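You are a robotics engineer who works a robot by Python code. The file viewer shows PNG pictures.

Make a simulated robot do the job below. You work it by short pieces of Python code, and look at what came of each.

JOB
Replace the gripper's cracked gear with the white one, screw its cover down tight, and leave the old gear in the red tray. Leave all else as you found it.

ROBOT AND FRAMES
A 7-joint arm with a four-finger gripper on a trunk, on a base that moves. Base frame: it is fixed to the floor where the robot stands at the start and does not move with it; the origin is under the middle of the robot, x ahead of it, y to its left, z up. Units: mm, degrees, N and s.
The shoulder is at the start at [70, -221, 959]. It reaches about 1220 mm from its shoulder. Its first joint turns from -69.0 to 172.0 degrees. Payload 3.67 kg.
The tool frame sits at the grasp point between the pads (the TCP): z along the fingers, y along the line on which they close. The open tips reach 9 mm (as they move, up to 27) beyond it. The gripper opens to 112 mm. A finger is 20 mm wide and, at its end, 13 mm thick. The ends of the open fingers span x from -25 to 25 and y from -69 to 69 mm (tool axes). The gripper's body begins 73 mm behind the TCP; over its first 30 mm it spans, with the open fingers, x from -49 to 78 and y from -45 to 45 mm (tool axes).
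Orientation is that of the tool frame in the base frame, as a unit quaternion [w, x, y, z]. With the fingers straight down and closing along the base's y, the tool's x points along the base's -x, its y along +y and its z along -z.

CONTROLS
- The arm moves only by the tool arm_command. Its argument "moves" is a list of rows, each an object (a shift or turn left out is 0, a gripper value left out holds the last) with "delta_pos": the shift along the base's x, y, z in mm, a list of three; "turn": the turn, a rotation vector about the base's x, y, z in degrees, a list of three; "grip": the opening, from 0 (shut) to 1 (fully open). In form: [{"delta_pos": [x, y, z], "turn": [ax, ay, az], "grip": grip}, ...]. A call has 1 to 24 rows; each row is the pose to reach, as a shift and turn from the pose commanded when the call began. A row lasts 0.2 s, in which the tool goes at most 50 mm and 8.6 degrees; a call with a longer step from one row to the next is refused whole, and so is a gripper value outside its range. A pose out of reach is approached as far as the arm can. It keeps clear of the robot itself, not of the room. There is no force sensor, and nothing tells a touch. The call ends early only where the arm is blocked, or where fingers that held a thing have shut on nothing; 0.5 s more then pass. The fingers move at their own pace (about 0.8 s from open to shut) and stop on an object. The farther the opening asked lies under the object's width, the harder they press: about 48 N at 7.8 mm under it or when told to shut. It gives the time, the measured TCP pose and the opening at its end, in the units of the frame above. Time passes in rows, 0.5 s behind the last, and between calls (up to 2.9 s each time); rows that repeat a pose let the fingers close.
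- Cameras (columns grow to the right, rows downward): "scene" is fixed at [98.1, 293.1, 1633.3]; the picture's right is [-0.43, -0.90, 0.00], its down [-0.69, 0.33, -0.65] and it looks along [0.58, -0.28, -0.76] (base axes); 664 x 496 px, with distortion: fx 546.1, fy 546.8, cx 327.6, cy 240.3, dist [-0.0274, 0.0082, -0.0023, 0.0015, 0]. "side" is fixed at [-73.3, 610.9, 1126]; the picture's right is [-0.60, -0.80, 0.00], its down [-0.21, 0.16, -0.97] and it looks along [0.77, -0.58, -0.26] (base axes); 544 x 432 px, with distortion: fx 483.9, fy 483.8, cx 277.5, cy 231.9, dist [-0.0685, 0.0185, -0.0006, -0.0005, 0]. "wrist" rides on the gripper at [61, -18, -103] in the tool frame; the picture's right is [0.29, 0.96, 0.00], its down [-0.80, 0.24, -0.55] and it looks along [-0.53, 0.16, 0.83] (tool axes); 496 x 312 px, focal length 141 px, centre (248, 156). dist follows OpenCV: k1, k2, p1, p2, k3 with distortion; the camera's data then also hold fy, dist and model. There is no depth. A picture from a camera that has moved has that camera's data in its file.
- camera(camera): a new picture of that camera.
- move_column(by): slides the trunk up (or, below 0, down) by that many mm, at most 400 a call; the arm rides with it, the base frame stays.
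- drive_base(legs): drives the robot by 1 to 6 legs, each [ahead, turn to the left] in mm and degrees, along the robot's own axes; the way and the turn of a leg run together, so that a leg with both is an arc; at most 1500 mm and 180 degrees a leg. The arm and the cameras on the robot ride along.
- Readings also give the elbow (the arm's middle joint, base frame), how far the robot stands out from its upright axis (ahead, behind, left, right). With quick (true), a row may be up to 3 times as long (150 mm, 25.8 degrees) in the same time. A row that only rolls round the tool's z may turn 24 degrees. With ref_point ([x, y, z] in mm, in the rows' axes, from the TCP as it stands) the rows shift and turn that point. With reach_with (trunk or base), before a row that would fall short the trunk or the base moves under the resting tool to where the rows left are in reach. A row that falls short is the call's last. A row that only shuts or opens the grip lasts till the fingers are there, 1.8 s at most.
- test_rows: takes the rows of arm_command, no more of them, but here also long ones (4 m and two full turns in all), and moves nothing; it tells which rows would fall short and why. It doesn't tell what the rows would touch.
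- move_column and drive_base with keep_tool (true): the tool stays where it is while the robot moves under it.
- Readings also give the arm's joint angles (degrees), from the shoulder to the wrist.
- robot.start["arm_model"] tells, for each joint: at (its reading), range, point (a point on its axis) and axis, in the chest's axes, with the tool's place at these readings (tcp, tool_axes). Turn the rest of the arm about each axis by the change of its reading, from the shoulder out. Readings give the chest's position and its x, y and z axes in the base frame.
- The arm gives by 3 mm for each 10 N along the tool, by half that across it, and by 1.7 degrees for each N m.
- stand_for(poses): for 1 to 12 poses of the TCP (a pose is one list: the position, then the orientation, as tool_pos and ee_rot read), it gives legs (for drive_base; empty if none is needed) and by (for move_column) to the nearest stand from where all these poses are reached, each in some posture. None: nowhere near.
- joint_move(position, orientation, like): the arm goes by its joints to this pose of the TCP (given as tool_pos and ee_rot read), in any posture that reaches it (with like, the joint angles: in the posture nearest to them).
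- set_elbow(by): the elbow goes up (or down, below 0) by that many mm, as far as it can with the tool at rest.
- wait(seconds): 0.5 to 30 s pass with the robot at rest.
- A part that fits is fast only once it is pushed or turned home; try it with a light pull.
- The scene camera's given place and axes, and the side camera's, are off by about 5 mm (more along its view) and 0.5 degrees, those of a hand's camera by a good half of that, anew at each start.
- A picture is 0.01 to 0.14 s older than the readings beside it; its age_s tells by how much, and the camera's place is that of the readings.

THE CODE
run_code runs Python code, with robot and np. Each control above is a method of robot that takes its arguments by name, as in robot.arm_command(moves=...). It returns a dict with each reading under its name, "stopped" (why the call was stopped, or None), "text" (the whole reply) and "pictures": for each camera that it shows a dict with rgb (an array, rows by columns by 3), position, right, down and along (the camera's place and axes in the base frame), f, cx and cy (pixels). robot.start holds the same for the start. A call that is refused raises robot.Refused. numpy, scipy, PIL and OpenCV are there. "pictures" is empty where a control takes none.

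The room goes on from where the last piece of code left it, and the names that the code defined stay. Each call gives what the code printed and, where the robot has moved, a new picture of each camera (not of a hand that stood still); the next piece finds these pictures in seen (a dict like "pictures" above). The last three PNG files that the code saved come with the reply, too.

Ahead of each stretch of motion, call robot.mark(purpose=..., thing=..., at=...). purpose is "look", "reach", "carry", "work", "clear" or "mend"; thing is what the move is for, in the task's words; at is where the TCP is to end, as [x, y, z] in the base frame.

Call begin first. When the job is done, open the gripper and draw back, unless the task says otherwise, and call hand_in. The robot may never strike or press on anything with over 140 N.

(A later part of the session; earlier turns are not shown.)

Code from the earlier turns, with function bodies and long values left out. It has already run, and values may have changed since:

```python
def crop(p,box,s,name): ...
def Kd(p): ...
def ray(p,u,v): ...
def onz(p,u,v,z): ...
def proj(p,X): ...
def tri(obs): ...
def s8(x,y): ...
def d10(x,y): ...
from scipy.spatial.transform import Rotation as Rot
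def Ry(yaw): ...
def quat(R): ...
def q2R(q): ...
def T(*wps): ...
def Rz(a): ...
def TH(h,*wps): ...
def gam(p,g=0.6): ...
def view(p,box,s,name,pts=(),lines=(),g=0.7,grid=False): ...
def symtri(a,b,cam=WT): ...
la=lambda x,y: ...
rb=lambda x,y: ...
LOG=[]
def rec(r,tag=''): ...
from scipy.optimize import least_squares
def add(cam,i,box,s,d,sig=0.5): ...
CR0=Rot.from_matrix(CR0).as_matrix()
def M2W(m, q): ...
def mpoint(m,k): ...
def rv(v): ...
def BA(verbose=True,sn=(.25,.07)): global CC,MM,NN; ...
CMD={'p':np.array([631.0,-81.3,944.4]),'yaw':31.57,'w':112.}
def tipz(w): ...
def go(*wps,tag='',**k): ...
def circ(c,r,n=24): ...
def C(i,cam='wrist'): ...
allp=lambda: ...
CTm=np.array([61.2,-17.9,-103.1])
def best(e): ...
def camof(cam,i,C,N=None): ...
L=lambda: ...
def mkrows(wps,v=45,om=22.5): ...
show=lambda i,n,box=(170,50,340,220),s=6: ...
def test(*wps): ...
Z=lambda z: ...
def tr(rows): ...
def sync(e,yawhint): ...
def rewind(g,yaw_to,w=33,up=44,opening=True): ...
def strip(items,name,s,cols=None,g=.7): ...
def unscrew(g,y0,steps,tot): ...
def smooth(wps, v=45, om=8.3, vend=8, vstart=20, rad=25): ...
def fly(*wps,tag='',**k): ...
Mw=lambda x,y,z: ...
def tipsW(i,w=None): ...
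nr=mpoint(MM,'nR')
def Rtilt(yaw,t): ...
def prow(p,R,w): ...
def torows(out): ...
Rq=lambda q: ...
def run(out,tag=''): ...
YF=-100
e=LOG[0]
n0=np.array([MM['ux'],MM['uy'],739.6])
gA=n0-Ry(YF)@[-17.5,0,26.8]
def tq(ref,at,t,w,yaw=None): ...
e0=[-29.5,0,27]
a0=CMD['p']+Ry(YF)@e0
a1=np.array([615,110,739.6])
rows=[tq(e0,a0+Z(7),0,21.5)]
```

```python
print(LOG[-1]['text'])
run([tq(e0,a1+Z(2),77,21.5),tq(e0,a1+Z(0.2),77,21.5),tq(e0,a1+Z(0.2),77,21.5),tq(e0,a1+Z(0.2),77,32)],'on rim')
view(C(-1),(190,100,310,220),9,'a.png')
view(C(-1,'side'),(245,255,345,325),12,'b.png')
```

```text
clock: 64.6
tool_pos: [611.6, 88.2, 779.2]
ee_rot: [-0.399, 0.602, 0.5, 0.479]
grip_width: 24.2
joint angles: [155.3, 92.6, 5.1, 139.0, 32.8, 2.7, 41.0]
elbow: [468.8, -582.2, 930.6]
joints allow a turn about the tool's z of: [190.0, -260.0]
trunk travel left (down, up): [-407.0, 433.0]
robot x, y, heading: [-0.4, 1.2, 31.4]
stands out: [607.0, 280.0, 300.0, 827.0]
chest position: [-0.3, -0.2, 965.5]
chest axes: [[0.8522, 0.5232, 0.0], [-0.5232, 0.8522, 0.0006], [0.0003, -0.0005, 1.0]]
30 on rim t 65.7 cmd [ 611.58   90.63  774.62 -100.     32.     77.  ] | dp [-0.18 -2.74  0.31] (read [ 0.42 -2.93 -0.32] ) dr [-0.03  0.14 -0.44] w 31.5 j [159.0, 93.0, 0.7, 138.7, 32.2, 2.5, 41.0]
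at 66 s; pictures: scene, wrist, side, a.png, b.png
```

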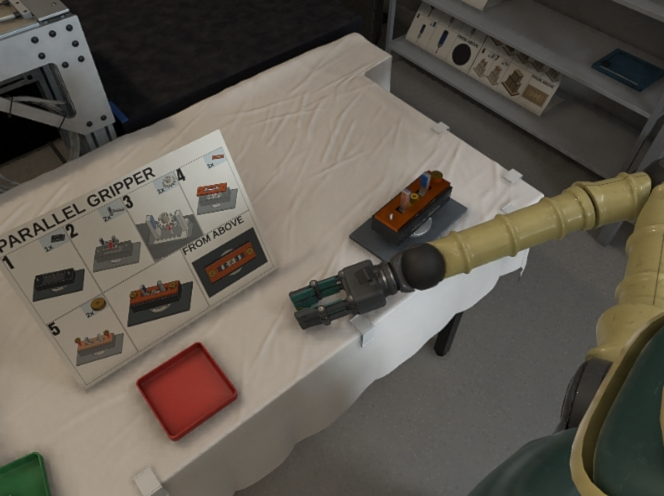

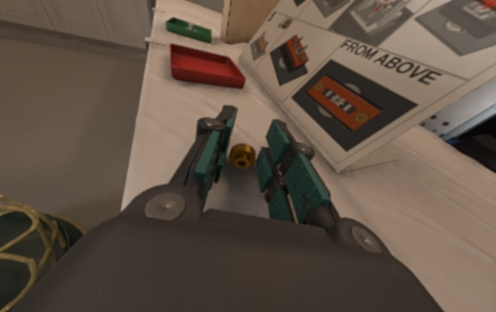

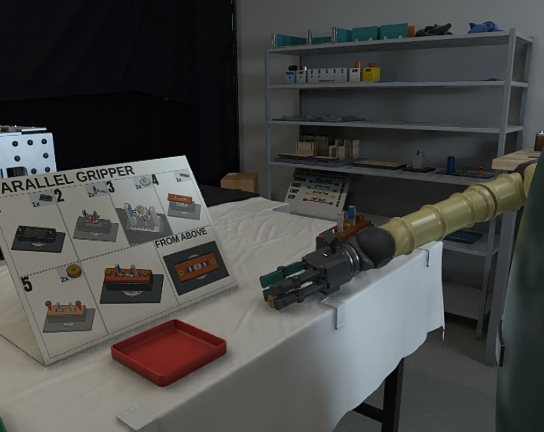

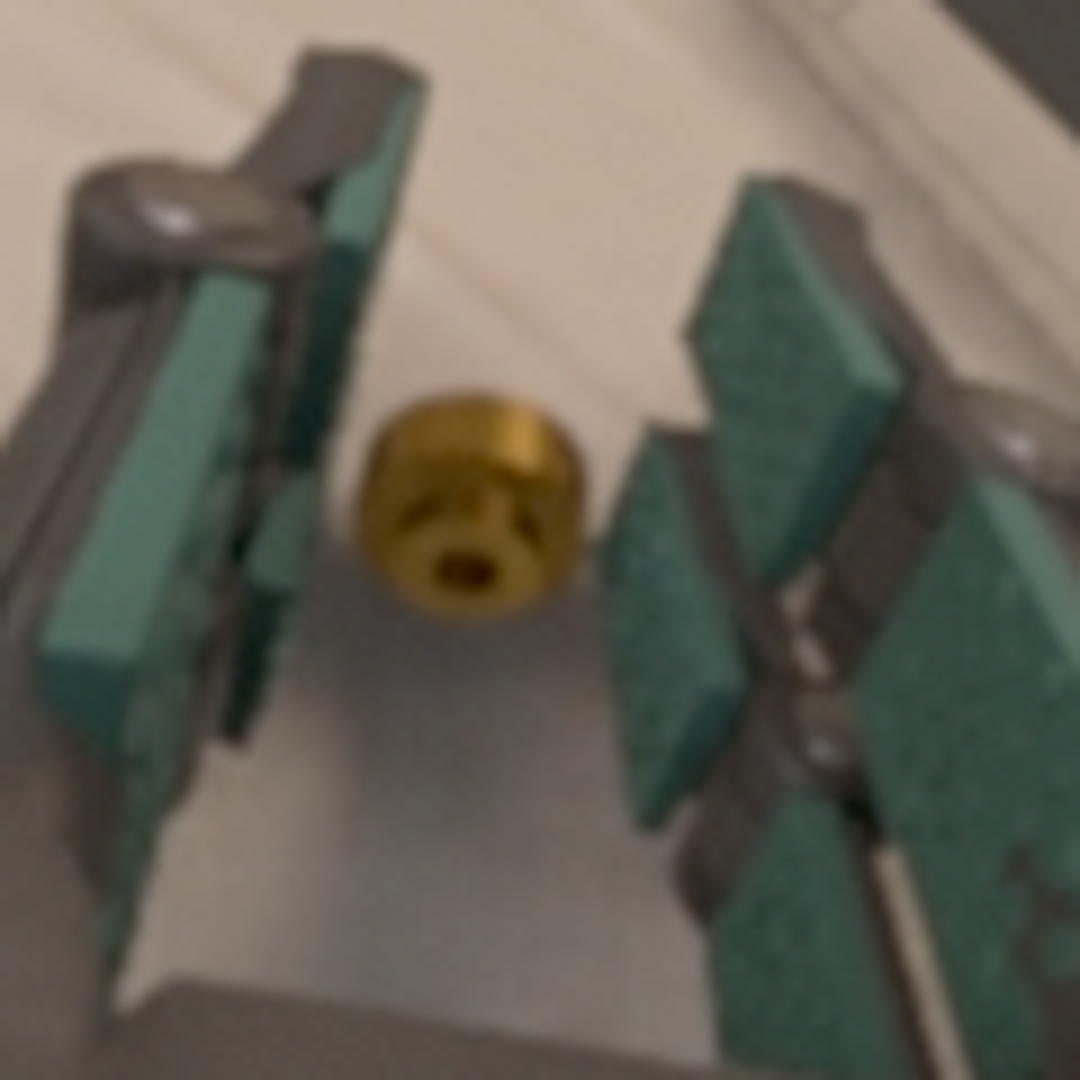

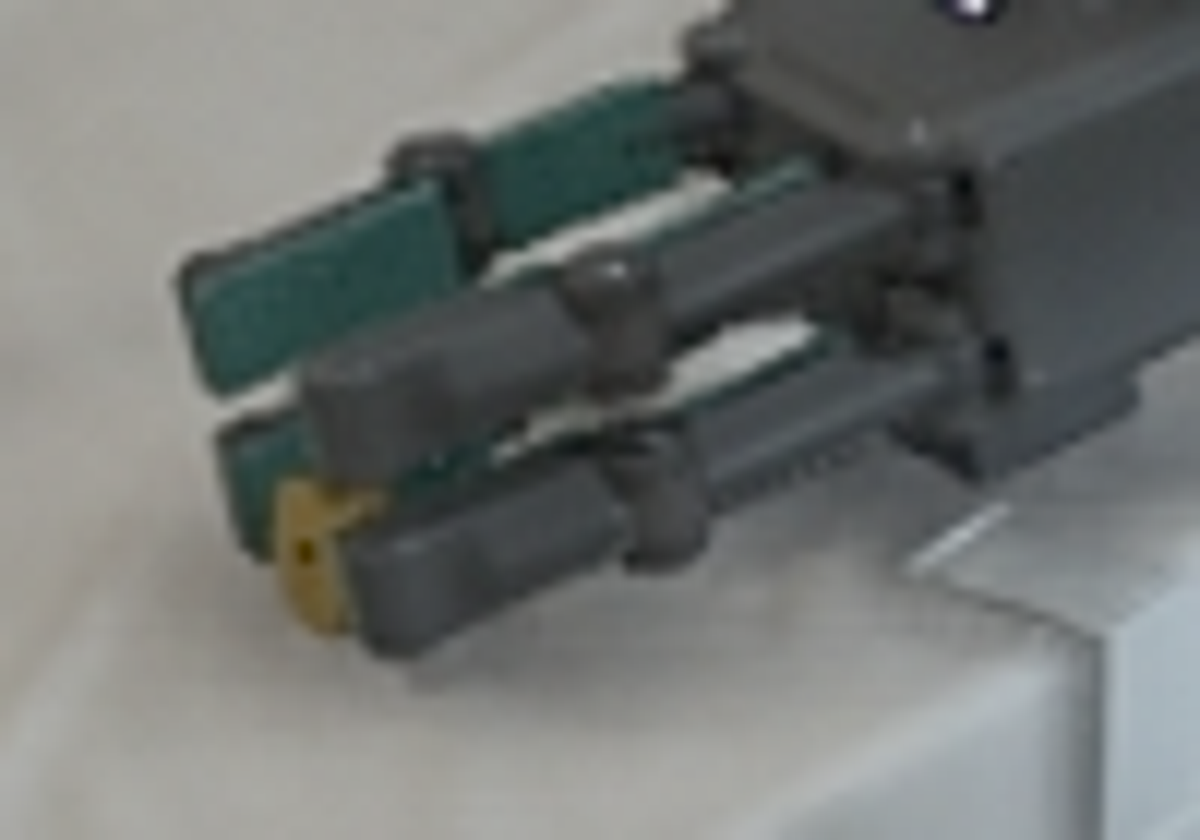

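```python
print('bench foot',onz(C(0),112,97,0))
print('moved since?',np.abs(seen['wrist']['rgb'][140:172,228:258].astype(float)-LOG[-1]['wrist']['rgb'][140:172,228:258]).mean())
uv=lambda box,s,x,y:(box[0]+x/s-.5,box[1]+y/s-.5)
nk=onz(C(30),*uv((190,100),9,466,570),752.1);print('neck end',nk)
u=-Ry(YF)[:,0]
nc=nk-u*10   # centre of the knurl
ref0=Rtilt(YF,77).T@(nc-LOG[30]['dp']-CMD['p']);ref1=np.array([-19,0,15.5]);print(ref0)
rows=[]
for k in range(1,11):
    s=k/10
    rows.append(tq(ref0+(ref1-ref0)*s,nc+Z(12*np.sin(np.pi*min(s,.75))),77*(1-s),46))
rows+=[tq(ref1,nc+Z(3),0,38)]
run(rows,'upright B')
def ring(c,ax,r,n=24):
    a=np.cross(ax,[0,0,1.]) if abs(ax[2])<.99 else np.array([1.,0,0]);a/=np.linalg.norm(a);b=np.cross(ax,a);t=np.linspace(0,2*np.pi,n+1)[:,None];return c+r*(a*np.cos(t)+b*np.sin(t))
view(C(-1),(190,100,310,220),9,'a.png',[],[ring(nk,u,8),ring(nk-u*5,u,12.5),ring(nk-u*15,u,12.5)])
view(C(-1,'side'),(235,255,335,325),12,'b.png')
```

```text
bench foot [  898.78 -1255.63     0.  ]
moved since? 2.1711805555555554
neck end [612.43  93.8  752.1 ]
[-18.64  -0.01  20.73]
31 upright B t 68.4 cmd [ 617.47  122.36  770.6  -100.     38.      0.  ] | dp [-0.21 -0.05 -0.58] (read [-0.17 -0.66 -0.1 ] ) dr [-0.08 -0.35  0.26] w 37.7 j [143.9, 34.8, 25.1, 126.1, 116.4, 48.6, 7.3]
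at 68 s; pictures: scene, wrist, side, a.png, b.png
```

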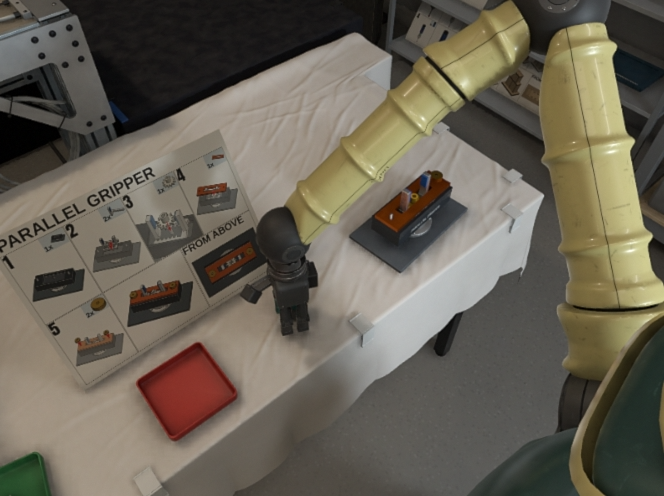

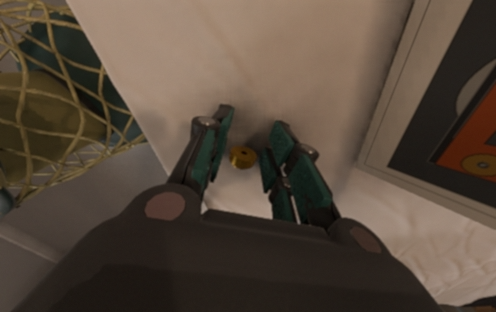

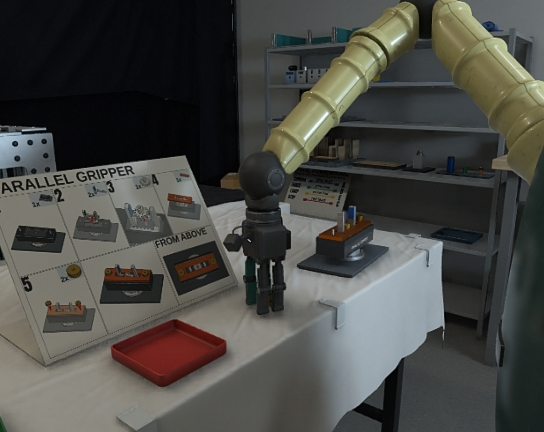

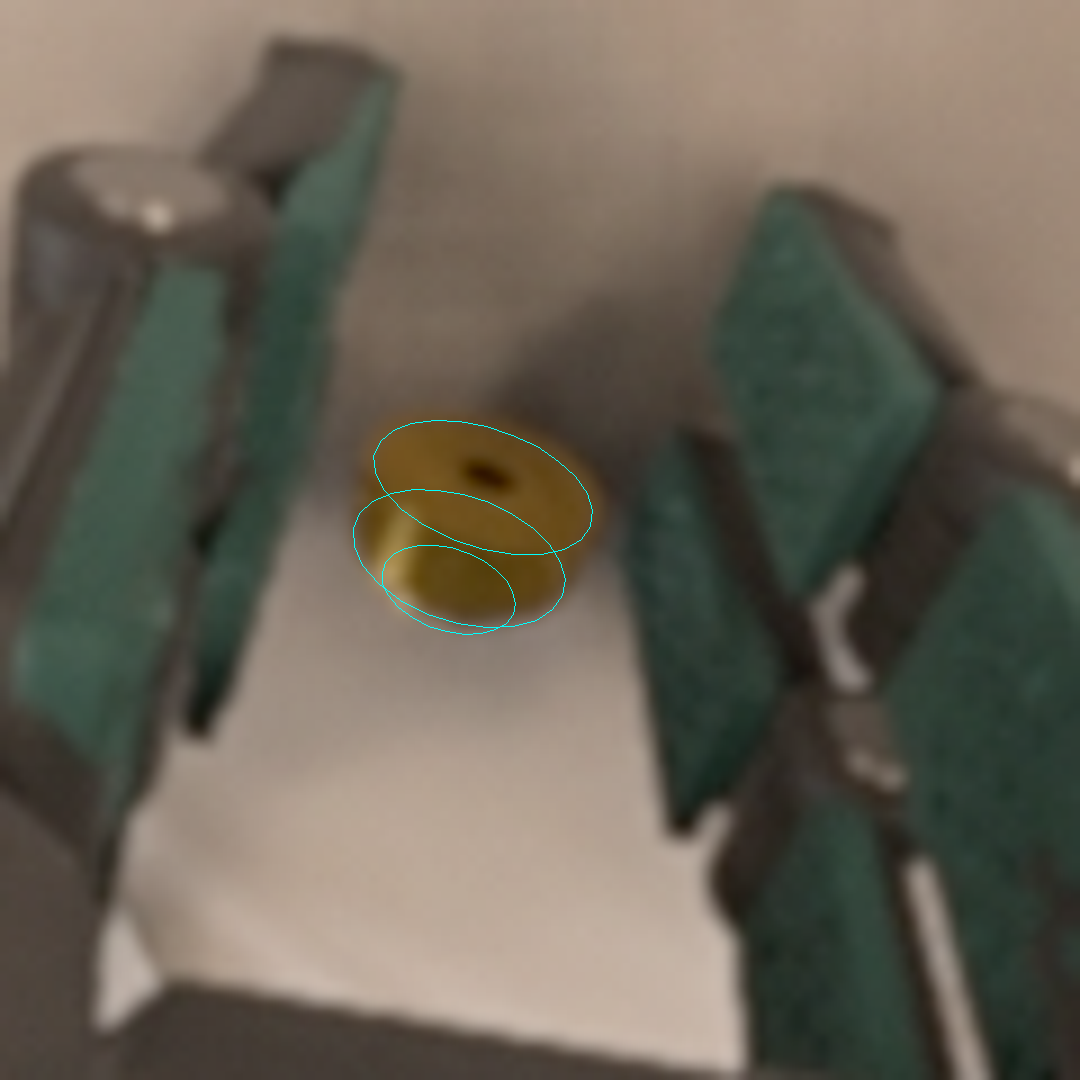

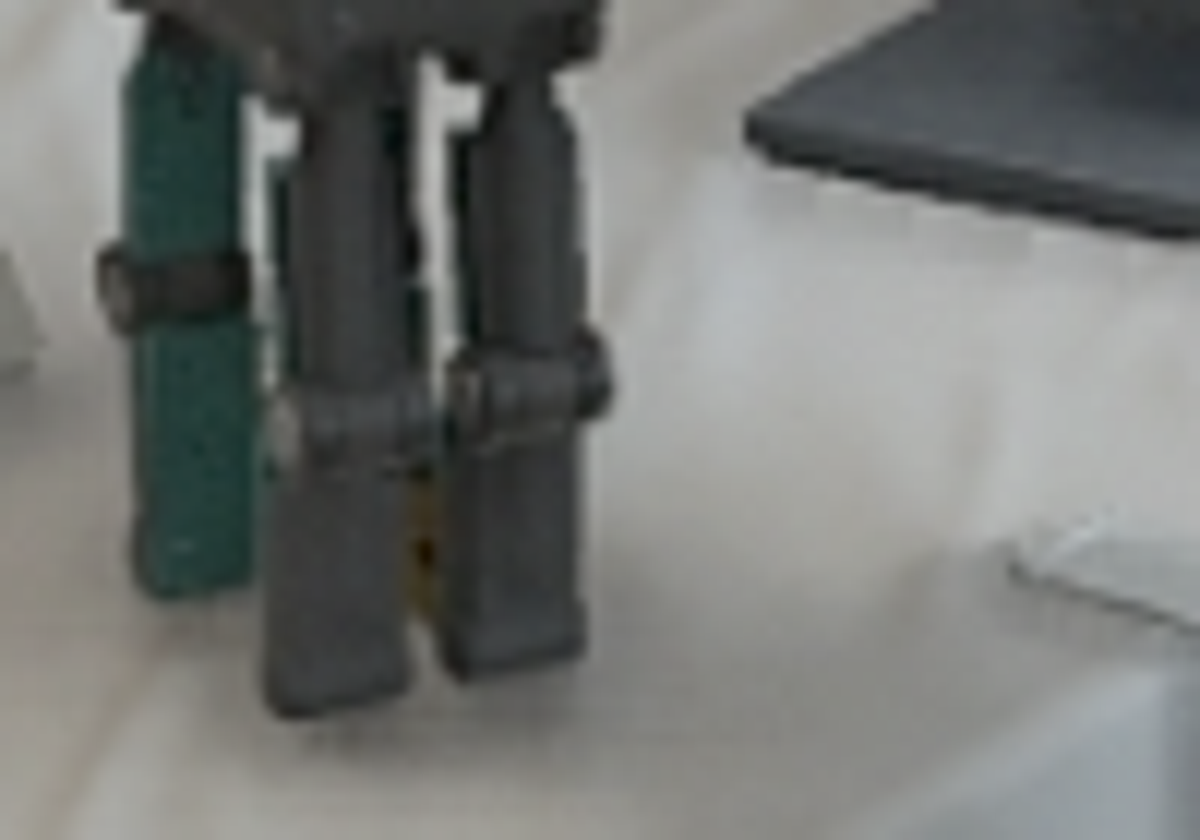

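```python
nt=onz(C(31),*uv((190,100),9,487,476),752.1);print(nt,nk-u*15)
at=nt-LOG[31]['dp']*.7
run([tq([-14,0,19],at,0,34),tq([-14,0,19],at,0,21.5)],'grip B')
assert LOG[-1]['w']>23
a0=CMD['p']+Ry(YF)@e0;a1=np.array([618,110,739.6])
rows=[]
for k in range(1,11):
    s=k/10
    rows.append(tq(e0,a0+(a1-a0)*s+Z(13+14*np.sin(np.pi*s)),77*s,21.5))
rows.append(tq(e0,a1+Z(5),77,21.5))
run(rows,'tilted B')
strip([(LOG[i]['wrist'],(215,130,275,190)) for i in (-2,-1)],'a.png',11)
view(C(-1,'side'),(245,255,345,325),12,'b.png')
```

```text
[615.14 109.57 752.1 ] [615.04 108.57 752.1 ]
32 grip B t 69.2 cmd [ 617.72  123.39  771.51 -100.     21.5     0.  ] | dp [-0.53 -0.12 -1.51] (read [-0.42 -0.69 -1.31] ) dr [-0.05 -0.3   0.14] w 24.1 j [143.9, 34.8, 25.2, 126.0, 116.5, 48.6, 7.3]
33 tilted B t 71.8 cmd [ 614.58   90.63  779.42 -100.     21.5    77.  ] | dp [-0.21 -2.15 -0.59] (read [ 0.12 -2.03 -1.52] ) dr [0.13 0.01 0.02] w 24.1 j [158.9, 93.3, 1.7, 138.4, 54.8, 2.6, 18.7]
at 72 s; pictures: scene, wrist, side, a.png, b.png
```

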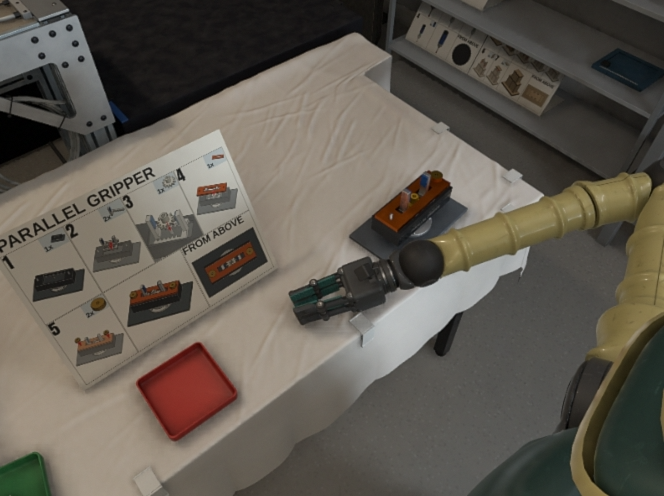

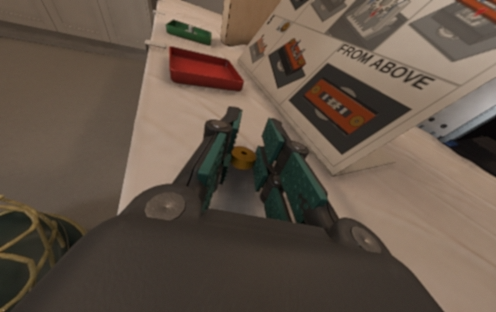

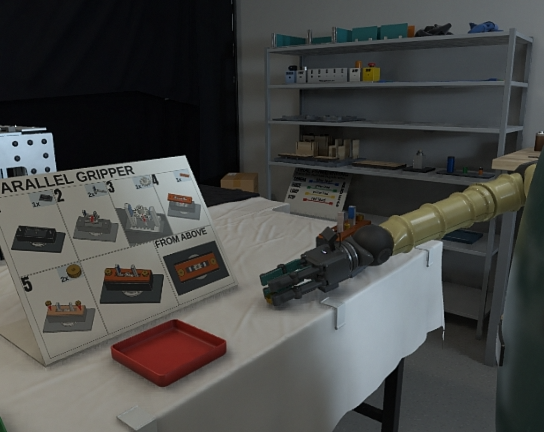

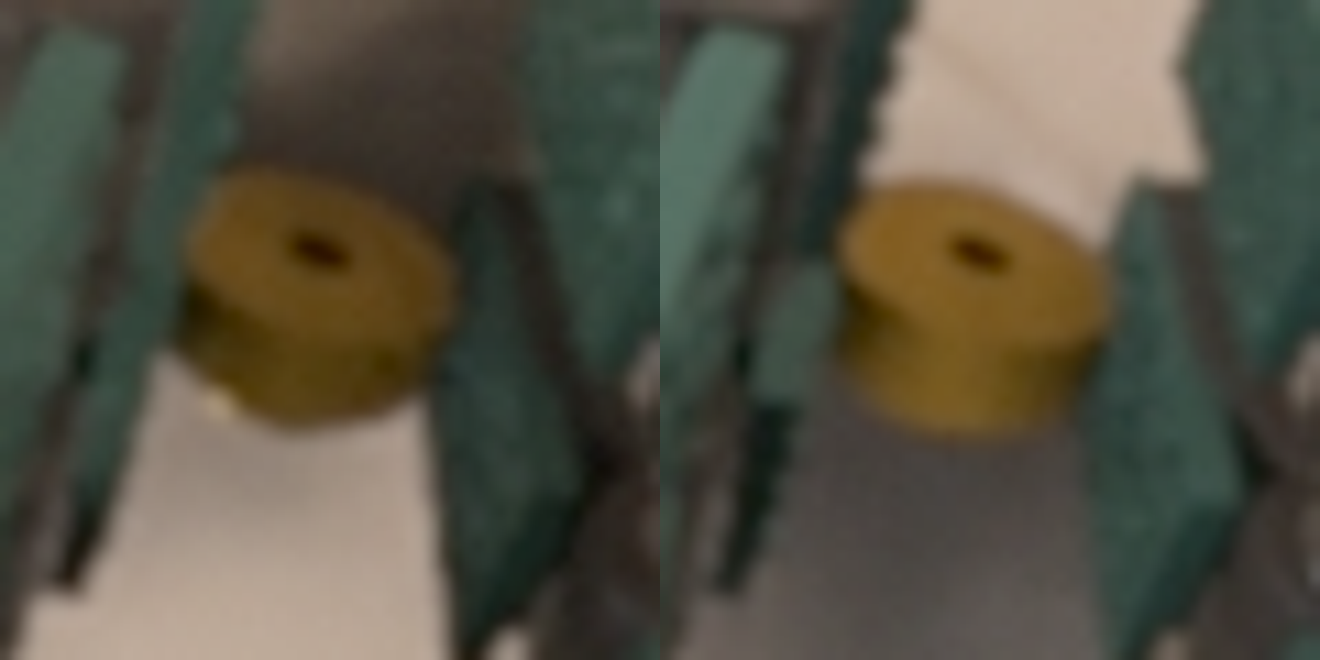

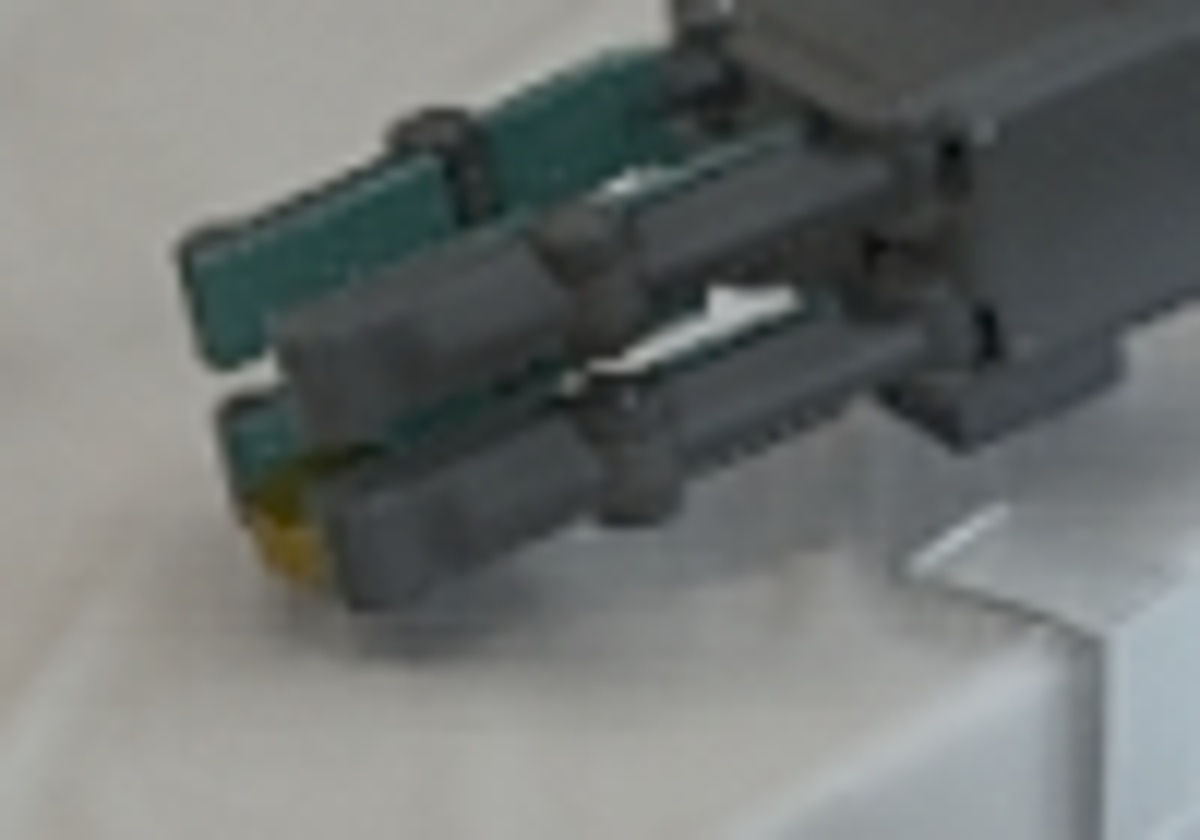

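```python
run([tq(e0,a1+Z(1.5),77,21.5),tq(e0,a1+Z(0.2),77,21.5),tq(e0,a1+Z(0.2),77,21.5),tq(e0,a1+Z(0.2),77,38)],'nut upright')
strip([(LOG[-1]['wrist'],(215,130,275,190)),(LOG[-1]['side'],(250,265,310,325))],'a.png',11)
AM=robot.start['arm_model']
def fk(j,head=31.5,cz=960):
    R=np.eye(3);t=np.zeros(3);P=[]
    for a,a0,p,ax in zip(j,AM['at'],AM['point'],AM['axis']):
        p=np.array(p);P.append(R@p+t);Q=rv(np.array(ax)*(a-a0));t=R@(p-Q@p)+t;R=R@Q
    H=Rz(head);o=np.array([-.7,0,cz])
    return H@(R@AM['tcp']+t)+o,H@R@np.array(AM['tool_axes']).T,[H@p+o for p in P]
print(fk(LOG[-1]['j'],cz=965)[0],fk(LOG[3]['j'])[0])
def ik(p,R,j0,cz=960):
    lo,hi=np.array(AM['range']).T
    def f(j):
        a,b,_=fk(j,cz=cz);return np.r_[a-p,200*Rot.from_matrix(b@R.T).as_rotvec(),.02*(j-j0)]
    return least_squares(f,np.clip(j0,lo+1,hi-1),bounds=(lo,hi)).x
q1=tq(e0,a1+np.array([0,-15,170]),77,38)
j1=ik(q1[:3],Rq(q1),np.array(LOG[-1]['j']));j2=ik(np.r_[nr[:2],960],Ry(-158.6),np.array(LOG[3]['j']));print(j1,j2)
for s in np.linspace(0,1,9):
    a,b,Pp=fk(j1+(j2-j1)*s);print(a,b[:,2],Pp[3])
```

```text
34 nut upright t 72.8 cmd [ 614.58   90.63  774.62 -100.     38.     77.  ] | dp [ 1.52 -2.02 -0.98] (read [ 1.92 -2.33 -0.82] ) dr [ 0.15  0.02 -0.12] w 37.6 j [162.4, 93.5, -2.2, 138.1, 54.6, 2.5, 18.5]
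[614.87  89.08 774.59] [ 702.04 -134.22  856.21]
[168.61 102.77  23.09 141.02  93.12  29.87  -2.24] [150.79  -1.69 -57.13 109.63  29.81 -58.54 120.24]
[614.58  75.64 944.42] [ 0.17  0.96 -0.22] [ 452.21 -580.36  854.68]
[654.7   91.15 883.88] [ 0.21  0.92 -0.33] [ 477.81 -575.96  962.48]
[688.84  80.23 820.  ] [ 0.24  0.87 -0.44] [ 496.88 -547.32 1067.61]
[717.28  42.11 765.62] [ 0.24  0.8  -0.54] [ 508.32 -495.98 1165.07]
[740.39 -18.89 732.95] [ 0.22  0.72 -0.66] [ 510.99 -424.58 1250.36]
[758.14 -94.18 732.02] [ 0.17  0.61 -0.77] [ 503.75 -336.74 1319.6 ]
[ 769.44 -171.59  769.43] [ 0.11  0.45 -0.88] [ 485.59 -236.98 1369.71]
[ 771.48 -236.43  847.  ] [ 0.05  0.25 -0.97] [ 455.74 -130.53 1398.52]
[ 759.14 -273.41  960.  ] [ 0. -0. -1.] [ 413.82  -23.22 1404.95]
at 73 s; pictures: scene, wrist, side, a.png
```

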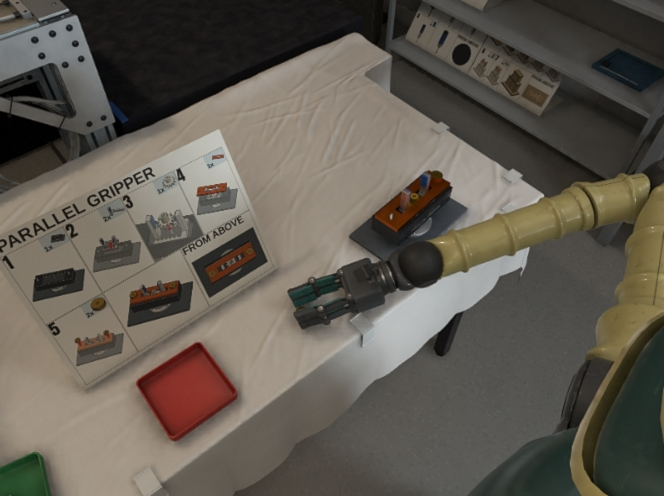

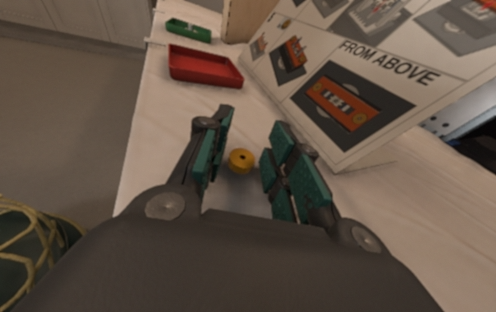

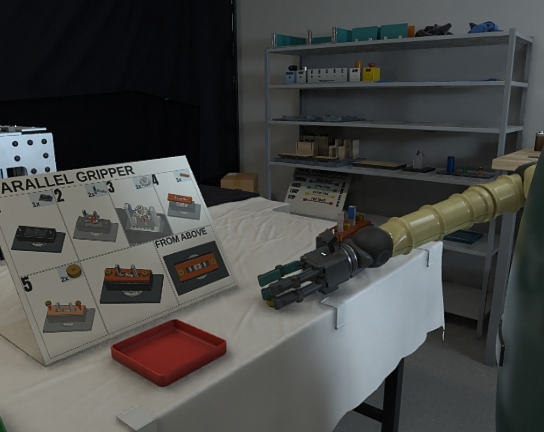

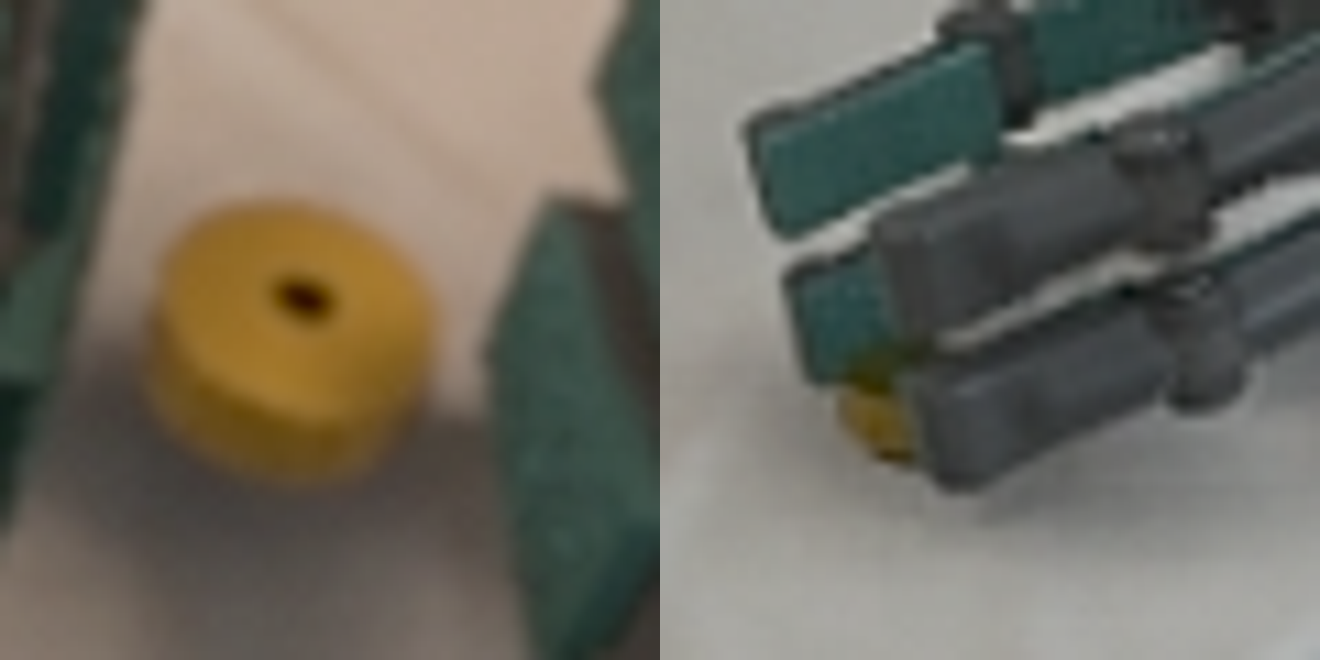

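```python
parkL=onz(C(34),*uv((215,130),11,304,298),755.2);print(parkL)
def path6(wps,v=45,om=8.2):
    cur=LOG[-1]['cmd'].copy();cur=np.r_[cur,0][:6];out=[]
    for t in wps:
        t=np.array(t,float);ang=np.hypot(t[3]-cur[3],t[5]-cur[5])
        n=max(1,int(np.ceil(max(np.linalg.norm(t[:3]-cur[:3])/v,ang/om))));out+=[cur+(t-cur)*(k+1)/n for k in range(n)];cur=t
    return out
cands={'a':[(612,85,800,-100,38,77),(640,0,920,-100,38,45),(745,-240,935,-140,36,0)],
'b':[(608,85,800,-98,38,77),(580,60,870,-82,38,72),(620,-60,930,-90,38,45),(745,-240,935,-140,36,0)],
'c':[(608,80,800,-99,38,77),(590,-20,890,-92,38,75),(660,-160,940,-105,38,42),(745,-240,935,-140,36,0)],
'd':[(608,80,800,-99,38,77),(600,20,900,-92,38,85),(660,-160,960,-100,38,50),(745,-240,935,-140,36,0)]}
for k,wp in cands.items():
    rows=path6(wp);j=np.array(LOG[-1]['j']);lo=[]
    for q in rows:
        j=ik(q[:3],Rq(q),j);lo.append(fk(j)[2][5])
    print(k,len(rows),j,tr(torows([np.array(a,float) for a in wp]+[np.array([745,-240,935,-40,36,0.]),np.array([745,-240,935,60,36,0.])])))
```

```text
[617.25  98.91 755.2 ]
a 13 [156.11  91.85  48.83 113.59  98.9  113.44  15.83] would fall short: row 5 (row 5: joint 6, 7 at its end (1 is at the shoulder); short by 0.0 mm and 13.0 degrees; another posture of the arm reaches the last pose; with reach_with the robot looks for a place from which the rows are in reach)
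b 17 [141.54  -9.34 -63.   113.6   43.7  -62.36  92.08] would fall short: row 6 (row 6: joint 7 at its end (1 is at the shoulder); short by 0.0 mm and 13.0 degrees; another posture of the arm reaches the last pose; with reach_with the robot looks for a place from which the rows are in reach)
c 17 [138.44 -10.8  -66.03 113.6   47.07 -64.95  89.23] would fall short: row 6 (row 6: joint 7 at its end (1 is at the shoulder); short by 0.0 mm and 14.0 degrees; another posture of the arm reaches the last pose; with reach_with the robot looks for a place from which the rows are in reach)
d 17 [137.67 -11.13 -66.79 113.6   47.86 -65.61  88.57] would fall short: row 6 (row 6: joint 7 at its end (1 is at the shoulder); short by 1.0 mm and 14.0 degrees; another posture of the arm reaches the last pose; with reach_with the robot looks for a place from which the rows are in reach)
at 73 s; pictures: scene, wrist, side
```

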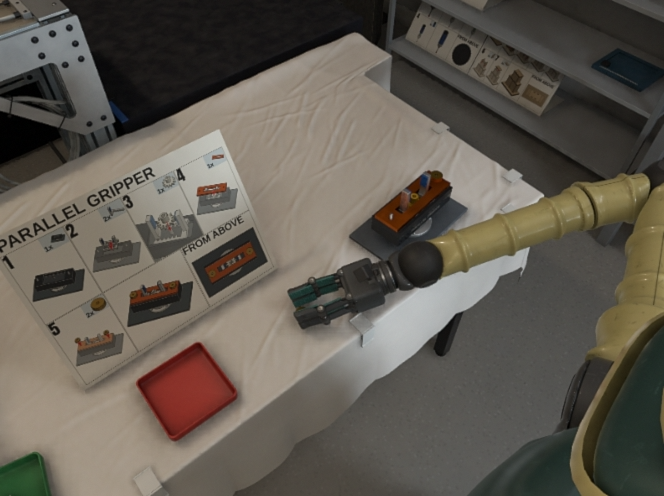

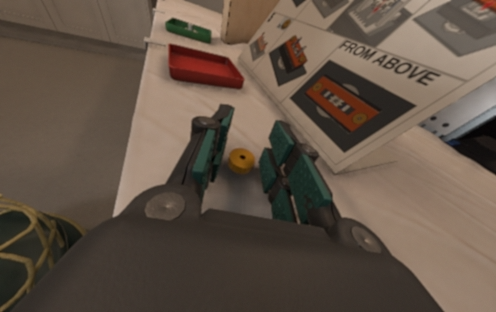

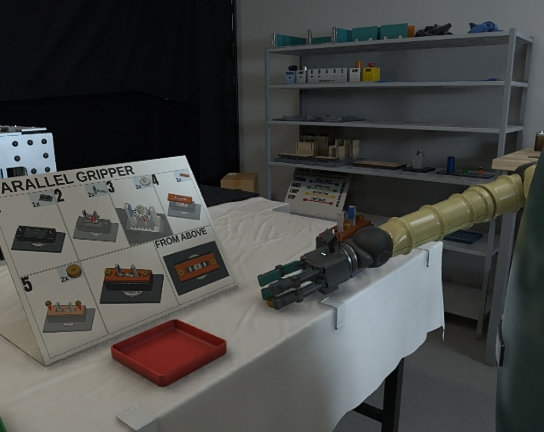

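```python
end=(745,-240,935,-140,36,0)
cands={'e':[(608,80,800,-99,38,77),(545,0,810,-80,38,80),(560,-100,900,-85,38,60),(660,-180,940,-105,38,30),end],
'f':[(608,80,800,-99,38,79),(590,60,870,-94,38,98),(570,-40,930,-80,38,85),(660,-160,960,-95,38,45),end],
'g':[(608,80,800,-99,38,77),(540,40,830,-75,38,80),(560,-60,910,-65,38,60),(660,-180,940,-85,38,30),end],
'h':[(608,80,800,-99,38,79),(560,50,880,-80,38,88),(600,-60,960,-60,38,75),(690,-200,960,-85,38,35),end]}
for k,wp in cands.items():
    rows=path6(wp)
    print(k,len(rows),tr(torows([np.array(a,float) for a in wp]+[np.array([745,-240,935,-40,36,0.]),np.array([745,-240,935,60,36,0.])])))
```

```text
e 19 would fall short: row 7 (row 7: joint 7 at its end (1 is at the shoulder); short by 0.0 mm and 14.0 degrees; another posture of the arm reaches the last pose; with reach_with the robot looks for a place from which the rows are in reach)
f 21 would fall short: row 7 (row 7: joint 7 at its end (1 is at the shoulder); short by 0.0 mm and 13.0 degrees; another posture of the arm reaches the last pose; with reach_with the robot looks for a place from which the rows are in reach)
g 20 would fall short: row 7 (row 7: joint 7 at its end (1 is at the shoulder); short by 0.0 mm and 13.0 degrees; another posture of the arm reaches the last pose; with reach_with the robot looks for a place from which the rows are in reach)
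h 22 would fall short: row 7 (row 7: joint 6, 7 at its end (1 is at the shoulder); short by 0.0 mm and 13.0 degrees; another posture of the arm reaches the last pose; with reach_with the robot looks for a place from which the rows are in reach)
at 73 s; pictures: scene, wrist, side
```

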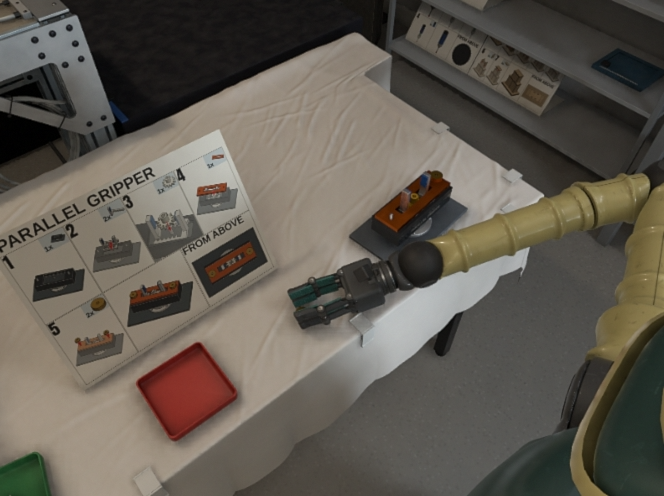

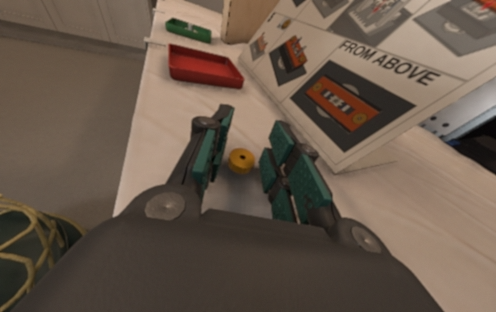

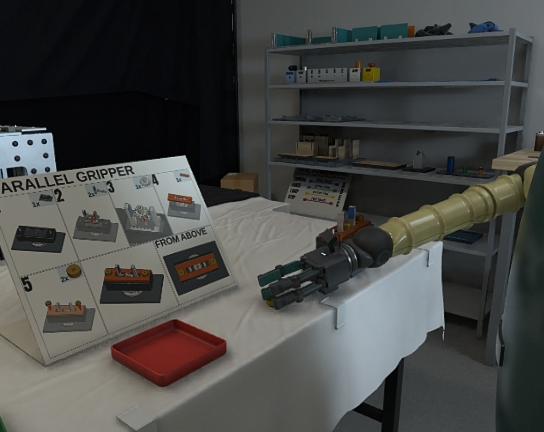

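```python
gR=np.r_[nr[:2],854.5]
robot.mark(purpose='reach',thing="the cover's right nut",at=[float(a) for a in gR])
run(path6([(612,85,803,-100,38,75),(640,0,915,-108,38,42),(750,-250,925,-170,34,0)]),'way to nut R')
print(LOG[-1]['text'])
print(test((gR+Z(45),-250,33),(gR+Z(45),-333,33),(gR,-333,33),(gR,-160,33),(gR,21.4,33),(gR+Z(45),5,33)))
view(C(-1),(60,0,400,220),4,'a.png',allp())
```

```text
35 way to nut R t 77.6 cmd [ 750. -250.  925. -170.   34.    0.] | dp [0.85 2.37 0.06] (read [1.6 2.2 0.2] ) dr [-0.25  0.09  0.25] w 34.2 j [147.8, 92.8, 55.9, 113.4, 97.5, 112.8, 44.3]
clock: 77.6
tool_pos: [751.6, -247.8, 925.2]
ee_rot: [0.002, 0.996, 0.089, -0.001]
grip_width: 34.2
joint angles: [147.8, 92.8, 55.9, 113.4, 97.5, 112.8, 44.3]
elbow: [464.6, -586.0, 957.4]
joints allow a turn about the tool's z of: [120.0, -210.0]
trunk travel left (down, up): [-413.0, 427.0]
robot x, y, heading: [-0.4, 1.2, 31.4]
stands out: [598.0, 280.0, 300.0, 820.0]
chest position: [-0.3, 0.1, 965.3]
chest axes: [[0.8522, 0.5232, -0.0002], [-0.5232, 0.8522, 0.0003], [0.0003, -0.0001, 1.0]]
would fall short: row 2, 3, 4 (row 2: joint 7 at its end (1 is at the shoulder); short by 0.0 mm and 31.0 degrees; another posture of the arm reaches the last pose; with reach_with the robot looks for a place from which the rows are in reach)
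at 78 s; pictures: scene, wrist, side, a.png
```

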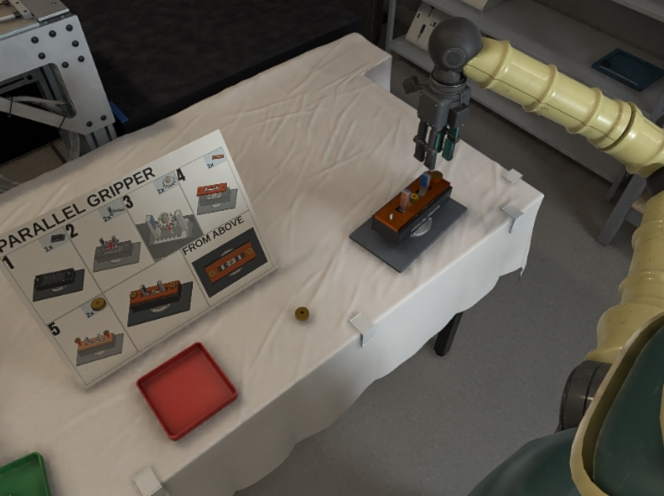

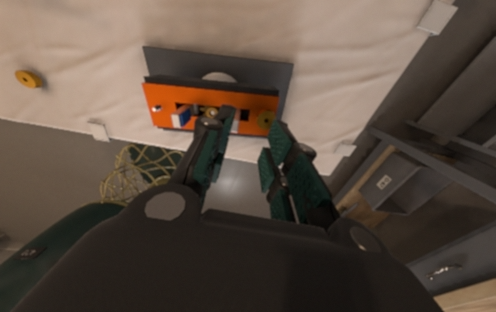

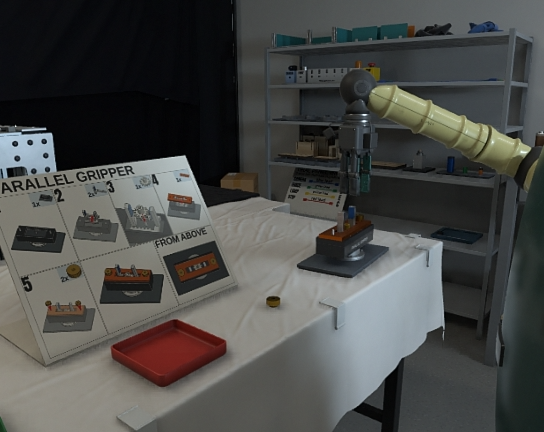

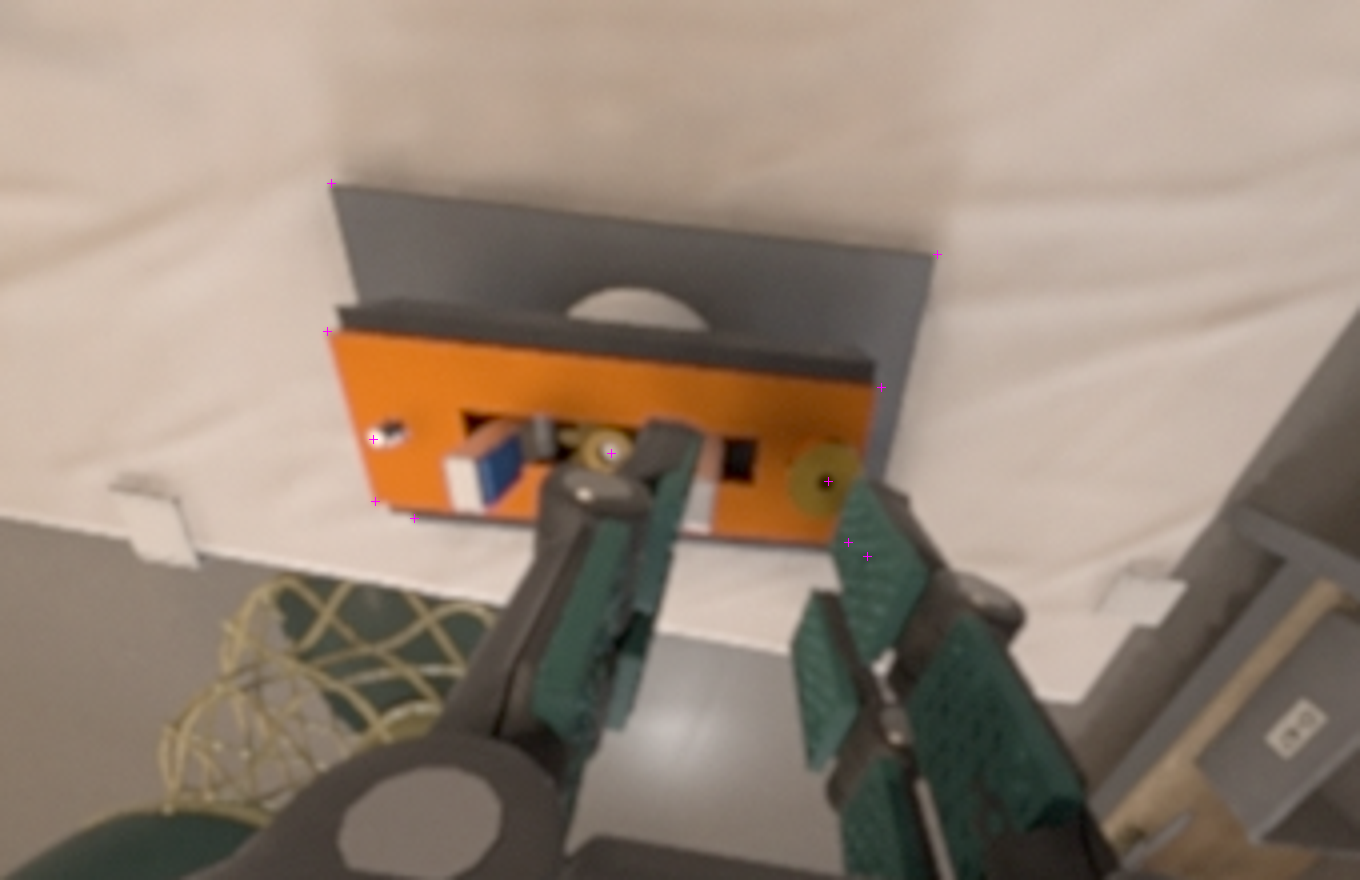

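```python
gR=np.r_[nr[:2],854.0]
go((gR+Z(47),-187,32),(gR+Z(47),-238,32),(gR+Z(38),-246.4,32),(gR+Z(20),-254.8,32),(gR+Z(5),-263,32),(gR,-263,32),tag='around nut R')
show(-1,'a.png')
```

```text
36 around nut R t 79.9 cmd [ 759.14 -273.41  854.   -263.     32.  ] | dp [ 0.45 -0.96 -2.11] (read [ 0.26 -1.89 -2.1 ] ) dr [ 0.09  0.43 -0.07] w 31.7 j [144.8, 97.7, 53.5, 114.3, 91.7, 109.3, 133.8]
at 80 s; pictures: scene, wrist, side, a.png
```

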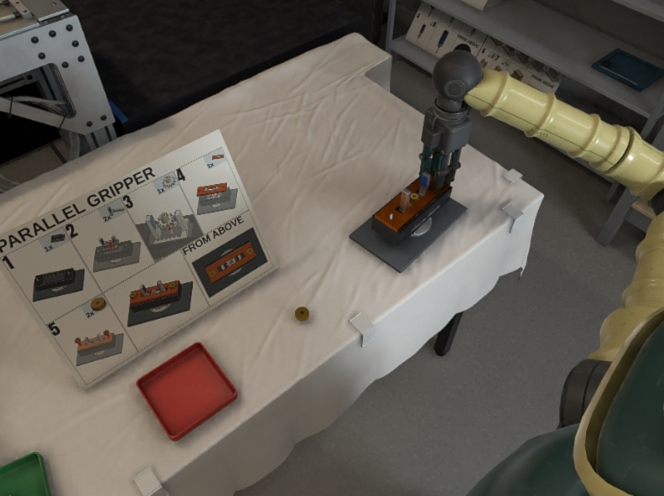

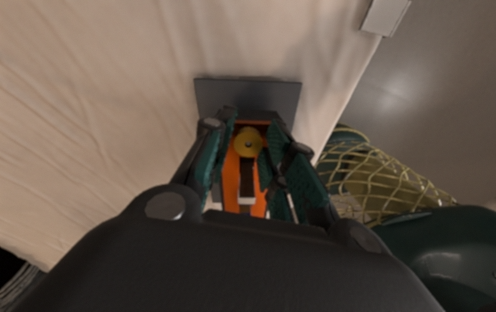

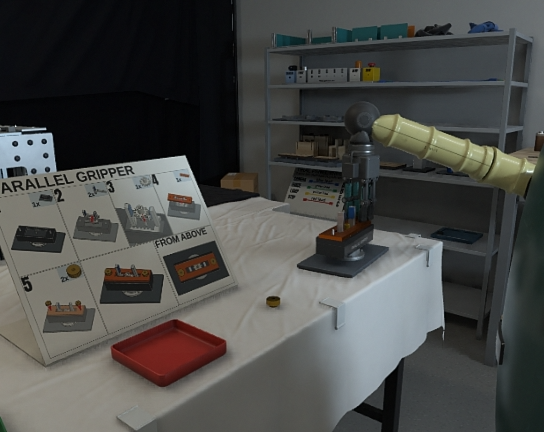

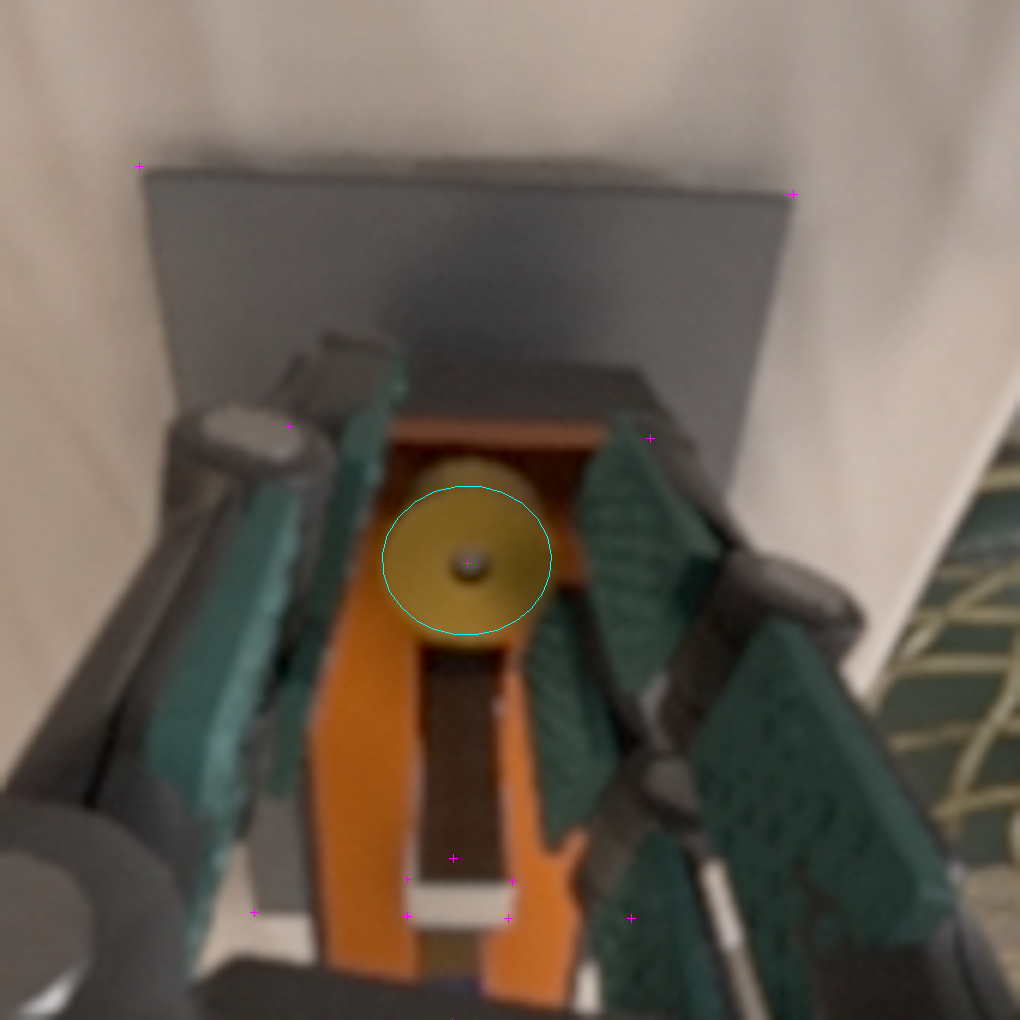

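```python
print(seen['wrist']['position']-LOG[-1]['wrist']['position'])
def CTool():
    c=CC['wrist'];p=dict(LOG[0]['wrist']);R=CR0@rv(c[3:6]);p['position']=CTm+CR0@c[:3];p['right'],p['down'],p['along']=R.T
    p['cx']+=c[6];p['cy']+=c[6];p['f']*=1+c[7]/100;return p
print('held',onz(CTool(),*uv((170,50),6,467.5,547),18.3),'now',onz(CTool(),*uv((170,50),6,469,567),15.1))
CMD['p']=CMD['p']+[.6,-1.4,-1.7]; CMD['T']=rv([0,.2,0])
go((gR,-263,29),(gR,-263,14),tag='grip nut R')
go((gR,37,14),tag='nut R 300')
show(-2,'a.png');show(-1,'b.png')
```

```text
[0. 0. 0.]
held [ 0.35 -0.11 18.3 ] now [-1.31  0.61 15.1 ]
37 grip nut R t 80.5 cmd [ 759.14 -273.41  854.   -263.     14.  ] | dp [-0.47  0.91  1.71] (read [-0.74  1.21  1.7 ] ) dr [-0.14 -0.07  0.06] w 22.3 j [144.9, 97.8, 53.7, 114.5, 91.4, 109.4, 133.7]
38 nut R 300 t 83.8 cmd [ 759.14 -273.41  854.     37.     14.  ] | dp [-0.24  0.28  2.22] (read [-0.54  0.51  3.2 ] ) dr [-0.09 -0.01  0.25] w 21.9 j [145.3, 97.5, 53.5, 114.7, 91.7, 109.6, -166.0]
at 84 s; pictures: scene, wrist, side, a.png, b.png
```

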